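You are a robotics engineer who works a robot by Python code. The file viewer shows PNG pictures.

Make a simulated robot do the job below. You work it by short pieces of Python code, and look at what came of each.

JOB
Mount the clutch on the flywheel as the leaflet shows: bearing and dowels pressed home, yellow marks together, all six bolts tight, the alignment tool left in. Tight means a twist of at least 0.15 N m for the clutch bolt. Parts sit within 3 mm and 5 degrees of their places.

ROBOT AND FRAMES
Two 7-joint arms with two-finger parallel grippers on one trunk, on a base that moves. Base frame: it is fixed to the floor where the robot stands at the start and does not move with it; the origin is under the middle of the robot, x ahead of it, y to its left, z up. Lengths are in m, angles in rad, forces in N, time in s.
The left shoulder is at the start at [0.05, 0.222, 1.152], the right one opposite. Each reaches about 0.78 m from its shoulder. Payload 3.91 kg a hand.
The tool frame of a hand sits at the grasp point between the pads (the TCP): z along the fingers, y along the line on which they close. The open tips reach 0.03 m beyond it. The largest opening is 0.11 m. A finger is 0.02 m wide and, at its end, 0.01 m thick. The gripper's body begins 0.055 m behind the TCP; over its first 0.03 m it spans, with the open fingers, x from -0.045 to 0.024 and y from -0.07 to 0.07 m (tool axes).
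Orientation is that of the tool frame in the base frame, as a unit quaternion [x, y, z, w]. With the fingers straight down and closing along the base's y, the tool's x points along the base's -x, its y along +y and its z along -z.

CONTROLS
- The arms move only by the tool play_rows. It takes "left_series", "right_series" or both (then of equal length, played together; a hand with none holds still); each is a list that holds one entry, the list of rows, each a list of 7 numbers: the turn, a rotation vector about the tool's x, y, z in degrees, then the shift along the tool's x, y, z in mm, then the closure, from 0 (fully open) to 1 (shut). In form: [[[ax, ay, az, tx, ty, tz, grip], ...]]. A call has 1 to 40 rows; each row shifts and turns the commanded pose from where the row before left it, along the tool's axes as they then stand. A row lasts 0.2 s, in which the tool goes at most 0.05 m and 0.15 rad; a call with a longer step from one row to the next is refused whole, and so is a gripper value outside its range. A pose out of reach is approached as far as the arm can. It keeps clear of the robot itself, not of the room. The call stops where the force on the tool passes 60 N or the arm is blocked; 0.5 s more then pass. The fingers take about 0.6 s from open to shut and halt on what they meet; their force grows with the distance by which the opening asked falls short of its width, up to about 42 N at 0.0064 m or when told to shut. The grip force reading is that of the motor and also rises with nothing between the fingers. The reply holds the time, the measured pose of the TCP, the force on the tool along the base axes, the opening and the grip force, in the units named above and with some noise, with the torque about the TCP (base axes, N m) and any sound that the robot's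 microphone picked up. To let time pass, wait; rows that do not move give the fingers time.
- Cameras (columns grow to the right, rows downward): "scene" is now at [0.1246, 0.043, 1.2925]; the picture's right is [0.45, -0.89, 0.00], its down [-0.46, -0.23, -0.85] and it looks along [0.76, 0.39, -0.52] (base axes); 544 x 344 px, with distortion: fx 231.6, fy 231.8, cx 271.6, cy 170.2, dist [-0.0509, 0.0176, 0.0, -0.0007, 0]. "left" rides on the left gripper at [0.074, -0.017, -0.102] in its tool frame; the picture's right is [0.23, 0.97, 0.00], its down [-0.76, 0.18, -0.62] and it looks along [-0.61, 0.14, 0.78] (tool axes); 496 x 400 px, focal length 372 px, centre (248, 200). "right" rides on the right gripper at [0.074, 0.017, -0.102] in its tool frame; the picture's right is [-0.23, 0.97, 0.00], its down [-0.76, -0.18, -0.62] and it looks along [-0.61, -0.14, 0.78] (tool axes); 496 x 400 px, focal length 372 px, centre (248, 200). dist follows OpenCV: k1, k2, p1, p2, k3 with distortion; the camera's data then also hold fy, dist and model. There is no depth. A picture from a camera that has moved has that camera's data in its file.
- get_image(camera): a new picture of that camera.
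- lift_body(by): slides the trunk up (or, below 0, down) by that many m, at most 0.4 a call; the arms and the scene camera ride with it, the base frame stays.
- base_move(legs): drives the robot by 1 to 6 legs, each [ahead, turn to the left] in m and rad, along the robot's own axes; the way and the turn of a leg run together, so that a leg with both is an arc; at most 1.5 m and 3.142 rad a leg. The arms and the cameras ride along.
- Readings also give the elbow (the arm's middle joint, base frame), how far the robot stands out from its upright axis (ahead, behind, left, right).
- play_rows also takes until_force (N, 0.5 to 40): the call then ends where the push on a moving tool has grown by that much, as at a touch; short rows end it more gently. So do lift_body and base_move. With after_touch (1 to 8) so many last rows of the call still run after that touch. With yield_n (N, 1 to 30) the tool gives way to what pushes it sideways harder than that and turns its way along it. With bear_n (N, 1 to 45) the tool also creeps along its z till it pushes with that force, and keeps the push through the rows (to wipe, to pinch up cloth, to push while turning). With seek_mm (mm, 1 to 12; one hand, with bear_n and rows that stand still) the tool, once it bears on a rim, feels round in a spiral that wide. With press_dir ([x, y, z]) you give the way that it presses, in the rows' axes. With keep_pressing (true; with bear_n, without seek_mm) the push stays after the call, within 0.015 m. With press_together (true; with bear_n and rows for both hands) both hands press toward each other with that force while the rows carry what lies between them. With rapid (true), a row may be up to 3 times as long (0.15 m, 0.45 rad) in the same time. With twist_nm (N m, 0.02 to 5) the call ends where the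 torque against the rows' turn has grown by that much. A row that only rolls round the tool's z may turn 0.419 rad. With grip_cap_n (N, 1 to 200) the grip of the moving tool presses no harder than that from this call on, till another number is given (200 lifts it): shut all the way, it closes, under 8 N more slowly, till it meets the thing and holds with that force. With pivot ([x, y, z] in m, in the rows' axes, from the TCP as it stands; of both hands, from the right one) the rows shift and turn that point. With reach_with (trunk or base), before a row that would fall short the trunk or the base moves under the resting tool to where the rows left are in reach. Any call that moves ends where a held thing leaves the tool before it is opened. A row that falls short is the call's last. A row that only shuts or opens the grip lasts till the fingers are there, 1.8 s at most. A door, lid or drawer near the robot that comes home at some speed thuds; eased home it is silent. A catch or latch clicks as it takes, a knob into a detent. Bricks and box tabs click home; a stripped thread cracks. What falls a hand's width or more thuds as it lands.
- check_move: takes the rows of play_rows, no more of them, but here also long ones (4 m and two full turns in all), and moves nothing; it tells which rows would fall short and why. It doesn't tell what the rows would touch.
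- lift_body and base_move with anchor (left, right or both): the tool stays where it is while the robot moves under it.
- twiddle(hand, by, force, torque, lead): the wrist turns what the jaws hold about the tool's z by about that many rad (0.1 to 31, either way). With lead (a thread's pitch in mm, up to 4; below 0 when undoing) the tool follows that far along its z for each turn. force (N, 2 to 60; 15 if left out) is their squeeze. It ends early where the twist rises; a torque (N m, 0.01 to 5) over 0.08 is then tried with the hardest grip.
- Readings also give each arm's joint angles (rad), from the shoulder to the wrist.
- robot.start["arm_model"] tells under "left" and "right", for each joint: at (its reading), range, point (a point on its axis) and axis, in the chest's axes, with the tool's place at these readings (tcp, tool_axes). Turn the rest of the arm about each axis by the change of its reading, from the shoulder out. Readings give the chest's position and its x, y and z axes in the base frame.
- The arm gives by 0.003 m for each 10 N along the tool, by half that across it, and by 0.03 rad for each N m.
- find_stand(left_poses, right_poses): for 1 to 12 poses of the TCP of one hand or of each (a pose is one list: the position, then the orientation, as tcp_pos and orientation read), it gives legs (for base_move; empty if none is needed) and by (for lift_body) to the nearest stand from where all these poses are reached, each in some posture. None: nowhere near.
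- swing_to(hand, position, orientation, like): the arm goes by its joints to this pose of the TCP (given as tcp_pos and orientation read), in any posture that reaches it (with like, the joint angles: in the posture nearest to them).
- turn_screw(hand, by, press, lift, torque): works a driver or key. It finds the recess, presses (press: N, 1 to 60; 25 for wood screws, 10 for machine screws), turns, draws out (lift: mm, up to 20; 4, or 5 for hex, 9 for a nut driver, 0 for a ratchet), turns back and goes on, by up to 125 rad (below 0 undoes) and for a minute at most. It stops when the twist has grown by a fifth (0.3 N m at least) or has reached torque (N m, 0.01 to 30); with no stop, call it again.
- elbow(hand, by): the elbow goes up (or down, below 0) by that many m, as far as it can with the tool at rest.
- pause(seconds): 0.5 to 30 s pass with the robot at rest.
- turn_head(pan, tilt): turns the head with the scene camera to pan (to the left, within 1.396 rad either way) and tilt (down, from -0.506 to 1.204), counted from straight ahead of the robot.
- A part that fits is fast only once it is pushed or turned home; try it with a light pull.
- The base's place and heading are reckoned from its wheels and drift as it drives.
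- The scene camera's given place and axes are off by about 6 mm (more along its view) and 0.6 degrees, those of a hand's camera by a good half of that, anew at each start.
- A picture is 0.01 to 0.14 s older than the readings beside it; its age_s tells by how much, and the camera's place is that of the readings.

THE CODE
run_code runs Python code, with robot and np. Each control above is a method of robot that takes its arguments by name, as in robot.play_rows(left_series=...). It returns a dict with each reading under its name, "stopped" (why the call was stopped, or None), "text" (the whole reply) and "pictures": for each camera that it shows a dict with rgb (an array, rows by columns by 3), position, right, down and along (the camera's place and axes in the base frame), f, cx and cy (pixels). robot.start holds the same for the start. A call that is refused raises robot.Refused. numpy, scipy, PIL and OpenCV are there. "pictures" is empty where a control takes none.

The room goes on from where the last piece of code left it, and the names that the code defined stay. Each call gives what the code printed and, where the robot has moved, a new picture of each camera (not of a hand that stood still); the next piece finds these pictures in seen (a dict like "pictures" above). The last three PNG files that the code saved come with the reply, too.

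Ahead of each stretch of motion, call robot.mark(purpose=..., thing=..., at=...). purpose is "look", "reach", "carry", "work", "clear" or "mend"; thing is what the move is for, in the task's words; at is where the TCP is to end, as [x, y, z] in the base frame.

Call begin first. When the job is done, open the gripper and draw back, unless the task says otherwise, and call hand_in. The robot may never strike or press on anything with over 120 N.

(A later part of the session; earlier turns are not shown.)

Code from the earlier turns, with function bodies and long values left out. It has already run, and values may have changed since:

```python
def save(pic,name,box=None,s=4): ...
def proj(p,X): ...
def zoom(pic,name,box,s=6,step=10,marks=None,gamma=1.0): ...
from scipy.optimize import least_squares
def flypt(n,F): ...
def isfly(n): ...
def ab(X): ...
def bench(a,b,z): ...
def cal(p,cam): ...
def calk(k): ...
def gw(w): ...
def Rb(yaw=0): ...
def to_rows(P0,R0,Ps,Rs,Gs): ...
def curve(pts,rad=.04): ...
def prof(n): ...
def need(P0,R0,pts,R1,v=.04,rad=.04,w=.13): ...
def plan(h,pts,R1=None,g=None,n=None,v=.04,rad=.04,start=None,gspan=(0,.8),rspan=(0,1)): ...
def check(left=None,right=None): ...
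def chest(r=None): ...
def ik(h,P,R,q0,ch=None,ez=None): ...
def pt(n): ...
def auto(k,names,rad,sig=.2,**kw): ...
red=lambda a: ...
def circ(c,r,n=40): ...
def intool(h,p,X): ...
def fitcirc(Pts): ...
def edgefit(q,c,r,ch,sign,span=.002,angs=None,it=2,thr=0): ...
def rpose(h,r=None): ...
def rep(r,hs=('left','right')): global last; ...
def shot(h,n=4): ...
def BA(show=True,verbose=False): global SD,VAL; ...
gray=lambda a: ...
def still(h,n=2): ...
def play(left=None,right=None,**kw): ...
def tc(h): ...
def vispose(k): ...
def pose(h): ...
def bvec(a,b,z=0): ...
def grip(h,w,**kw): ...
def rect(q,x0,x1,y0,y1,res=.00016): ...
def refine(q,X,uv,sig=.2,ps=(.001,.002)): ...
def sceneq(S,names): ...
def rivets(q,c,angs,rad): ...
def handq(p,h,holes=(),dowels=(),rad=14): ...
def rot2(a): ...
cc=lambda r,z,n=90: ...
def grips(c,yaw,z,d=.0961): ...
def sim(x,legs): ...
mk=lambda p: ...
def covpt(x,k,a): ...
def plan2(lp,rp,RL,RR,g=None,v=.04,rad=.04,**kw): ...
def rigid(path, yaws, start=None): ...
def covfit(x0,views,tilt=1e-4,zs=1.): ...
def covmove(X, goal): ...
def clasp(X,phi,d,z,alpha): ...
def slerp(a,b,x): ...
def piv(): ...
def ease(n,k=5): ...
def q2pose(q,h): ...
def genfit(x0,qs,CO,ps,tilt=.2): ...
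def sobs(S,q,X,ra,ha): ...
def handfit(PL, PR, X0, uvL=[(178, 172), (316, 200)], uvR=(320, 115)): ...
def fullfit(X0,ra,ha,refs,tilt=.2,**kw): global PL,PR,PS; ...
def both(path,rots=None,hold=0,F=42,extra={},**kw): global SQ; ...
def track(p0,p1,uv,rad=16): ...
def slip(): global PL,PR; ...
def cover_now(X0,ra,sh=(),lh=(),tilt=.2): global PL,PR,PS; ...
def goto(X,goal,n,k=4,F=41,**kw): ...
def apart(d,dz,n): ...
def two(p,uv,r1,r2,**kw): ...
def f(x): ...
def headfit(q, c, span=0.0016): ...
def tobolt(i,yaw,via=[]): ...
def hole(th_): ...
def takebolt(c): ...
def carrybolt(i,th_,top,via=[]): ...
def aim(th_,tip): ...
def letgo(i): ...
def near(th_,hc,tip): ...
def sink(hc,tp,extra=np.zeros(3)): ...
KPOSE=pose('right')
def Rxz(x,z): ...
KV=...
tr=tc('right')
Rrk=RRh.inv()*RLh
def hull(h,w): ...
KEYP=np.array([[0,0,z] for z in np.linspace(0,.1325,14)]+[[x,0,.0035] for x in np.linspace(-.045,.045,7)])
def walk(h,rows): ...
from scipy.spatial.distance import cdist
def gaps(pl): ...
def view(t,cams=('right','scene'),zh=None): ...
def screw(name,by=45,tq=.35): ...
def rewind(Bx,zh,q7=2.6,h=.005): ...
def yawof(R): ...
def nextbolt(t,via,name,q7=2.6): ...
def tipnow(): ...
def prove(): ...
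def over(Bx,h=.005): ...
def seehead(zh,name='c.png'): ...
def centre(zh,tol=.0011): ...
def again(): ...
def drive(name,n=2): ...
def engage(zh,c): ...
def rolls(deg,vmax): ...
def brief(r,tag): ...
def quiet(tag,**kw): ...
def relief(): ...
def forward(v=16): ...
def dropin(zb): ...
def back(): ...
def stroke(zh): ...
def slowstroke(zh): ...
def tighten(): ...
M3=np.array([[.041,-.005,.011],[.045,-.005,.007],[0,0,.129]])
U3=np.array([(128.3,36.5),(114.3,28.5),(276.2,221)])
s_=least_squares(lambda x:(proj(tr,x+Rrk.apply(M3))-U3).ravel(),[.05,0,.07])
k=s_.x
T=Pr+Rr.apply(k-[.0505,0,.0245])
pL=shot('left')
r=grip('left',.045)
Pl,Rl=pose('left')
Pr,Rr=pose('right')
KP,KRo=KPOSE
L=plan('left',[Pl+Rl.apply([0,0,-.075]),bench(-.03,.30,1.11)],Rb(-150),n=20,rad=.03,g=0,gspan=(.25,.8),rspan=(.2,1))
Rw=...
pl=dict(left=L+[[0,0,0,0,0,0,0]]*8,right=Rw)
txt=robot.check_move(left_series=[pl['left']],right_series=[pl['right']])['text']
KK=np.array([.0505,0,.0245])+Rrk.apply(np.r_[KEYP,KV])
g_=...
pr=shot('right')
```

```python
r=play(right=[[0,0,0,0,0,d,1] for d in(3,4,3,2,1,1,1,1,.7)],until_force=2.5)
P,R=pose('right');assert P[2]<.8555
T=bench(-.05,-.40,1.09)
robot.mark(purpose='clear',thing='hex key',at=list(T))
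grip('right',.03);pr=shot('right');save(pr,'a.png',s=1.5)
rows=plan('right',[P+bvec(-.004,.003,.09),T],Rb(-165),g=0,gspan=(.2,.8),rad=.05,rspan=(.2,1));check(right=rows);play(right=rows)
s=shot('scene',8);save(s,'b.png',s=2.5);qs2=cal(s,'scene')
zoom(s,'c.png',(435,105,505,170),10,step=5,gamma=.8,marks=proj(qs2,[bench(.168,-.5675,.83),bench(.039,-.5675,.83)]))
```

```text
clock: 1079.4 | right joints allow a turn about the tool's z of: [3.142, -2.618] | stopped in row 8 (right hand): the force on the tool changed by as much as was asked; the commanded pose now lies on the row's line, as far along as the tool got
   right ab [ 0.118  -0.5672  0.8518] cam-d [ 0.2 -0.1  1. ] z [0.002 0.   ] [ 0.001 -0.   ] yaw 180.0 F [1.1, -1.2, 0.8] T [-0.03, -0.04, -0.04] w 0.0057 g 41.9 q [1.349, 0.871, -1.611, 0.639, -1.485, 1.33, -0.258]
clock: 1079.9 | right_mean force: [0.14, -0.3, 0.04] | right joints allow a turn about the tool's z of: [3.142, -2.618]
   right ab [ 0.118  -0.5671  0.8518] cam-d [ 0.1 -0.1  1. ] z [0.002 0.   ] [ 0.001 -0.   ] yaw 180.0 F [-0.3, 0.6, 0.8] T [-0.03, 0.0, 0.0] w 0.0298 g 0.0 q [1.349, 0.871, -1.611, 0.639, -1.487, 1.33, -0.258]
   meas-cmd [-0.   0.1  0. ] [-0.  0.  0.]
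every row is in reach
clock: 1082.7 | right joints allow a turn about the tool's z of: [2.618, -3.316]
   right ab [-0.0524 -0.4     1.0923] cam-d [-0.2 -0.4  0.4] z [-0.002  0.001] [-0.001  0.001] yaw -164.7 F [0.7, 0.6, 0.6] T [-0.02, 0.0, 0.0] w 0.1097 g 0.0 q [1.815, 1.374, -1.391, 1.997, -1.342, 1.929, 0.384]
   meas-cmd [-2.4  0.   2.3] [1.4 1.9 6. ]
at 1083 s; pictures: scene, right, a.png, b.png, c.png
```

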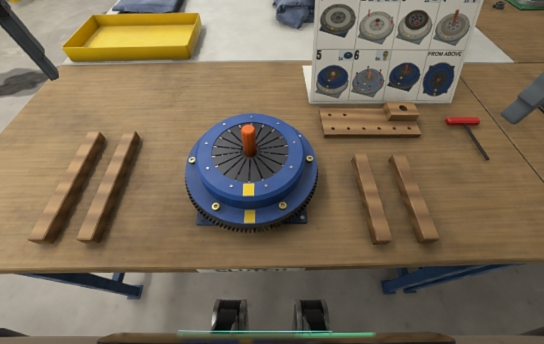

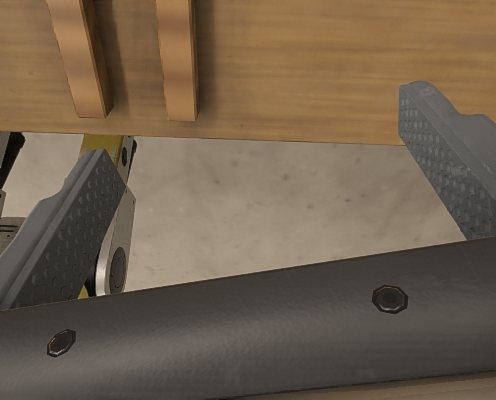

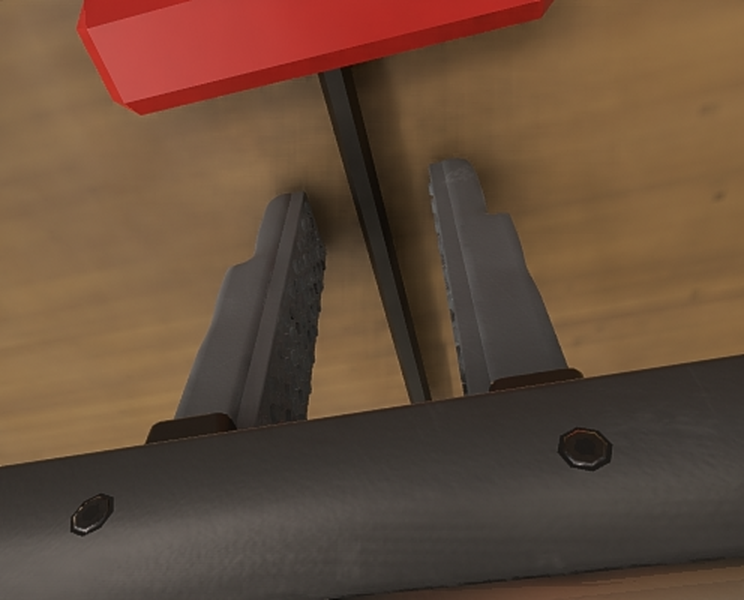

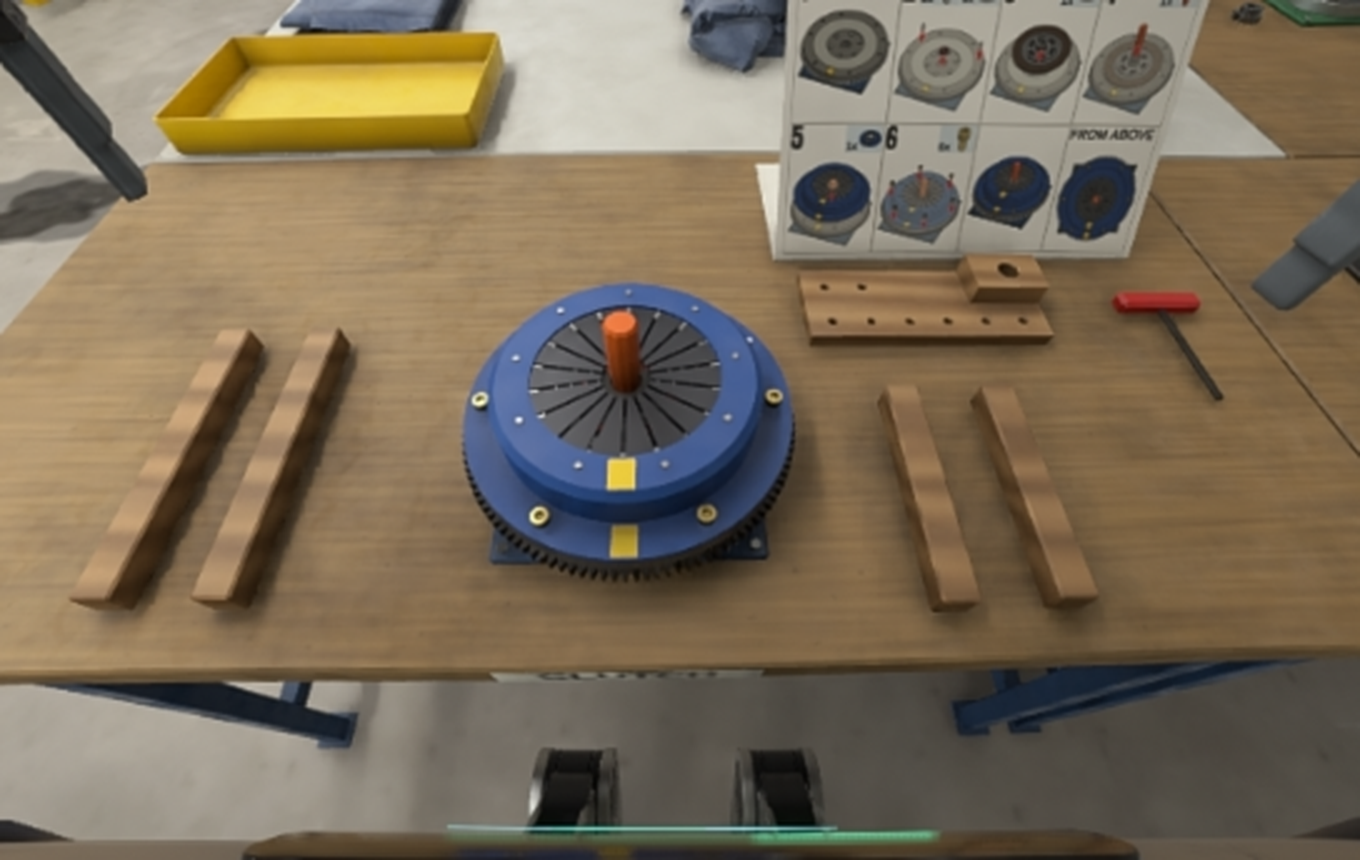

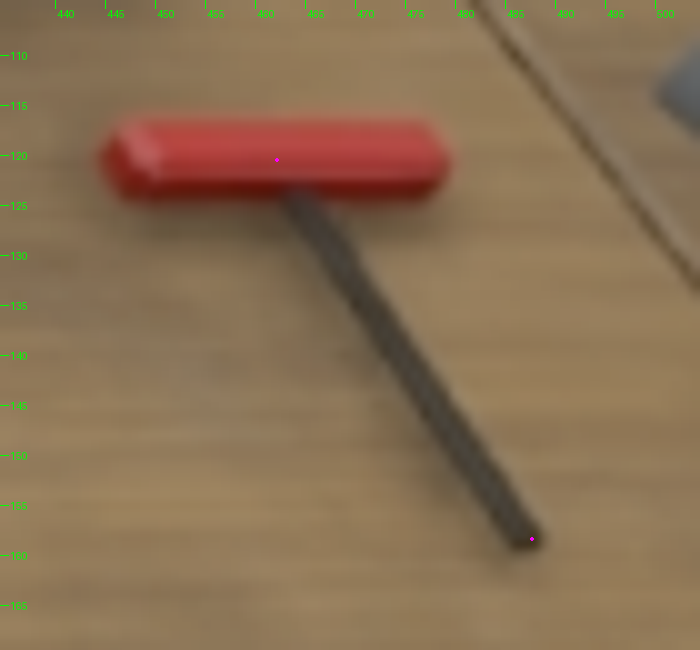

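Request:
hand_in()

```text
Handed in.
```

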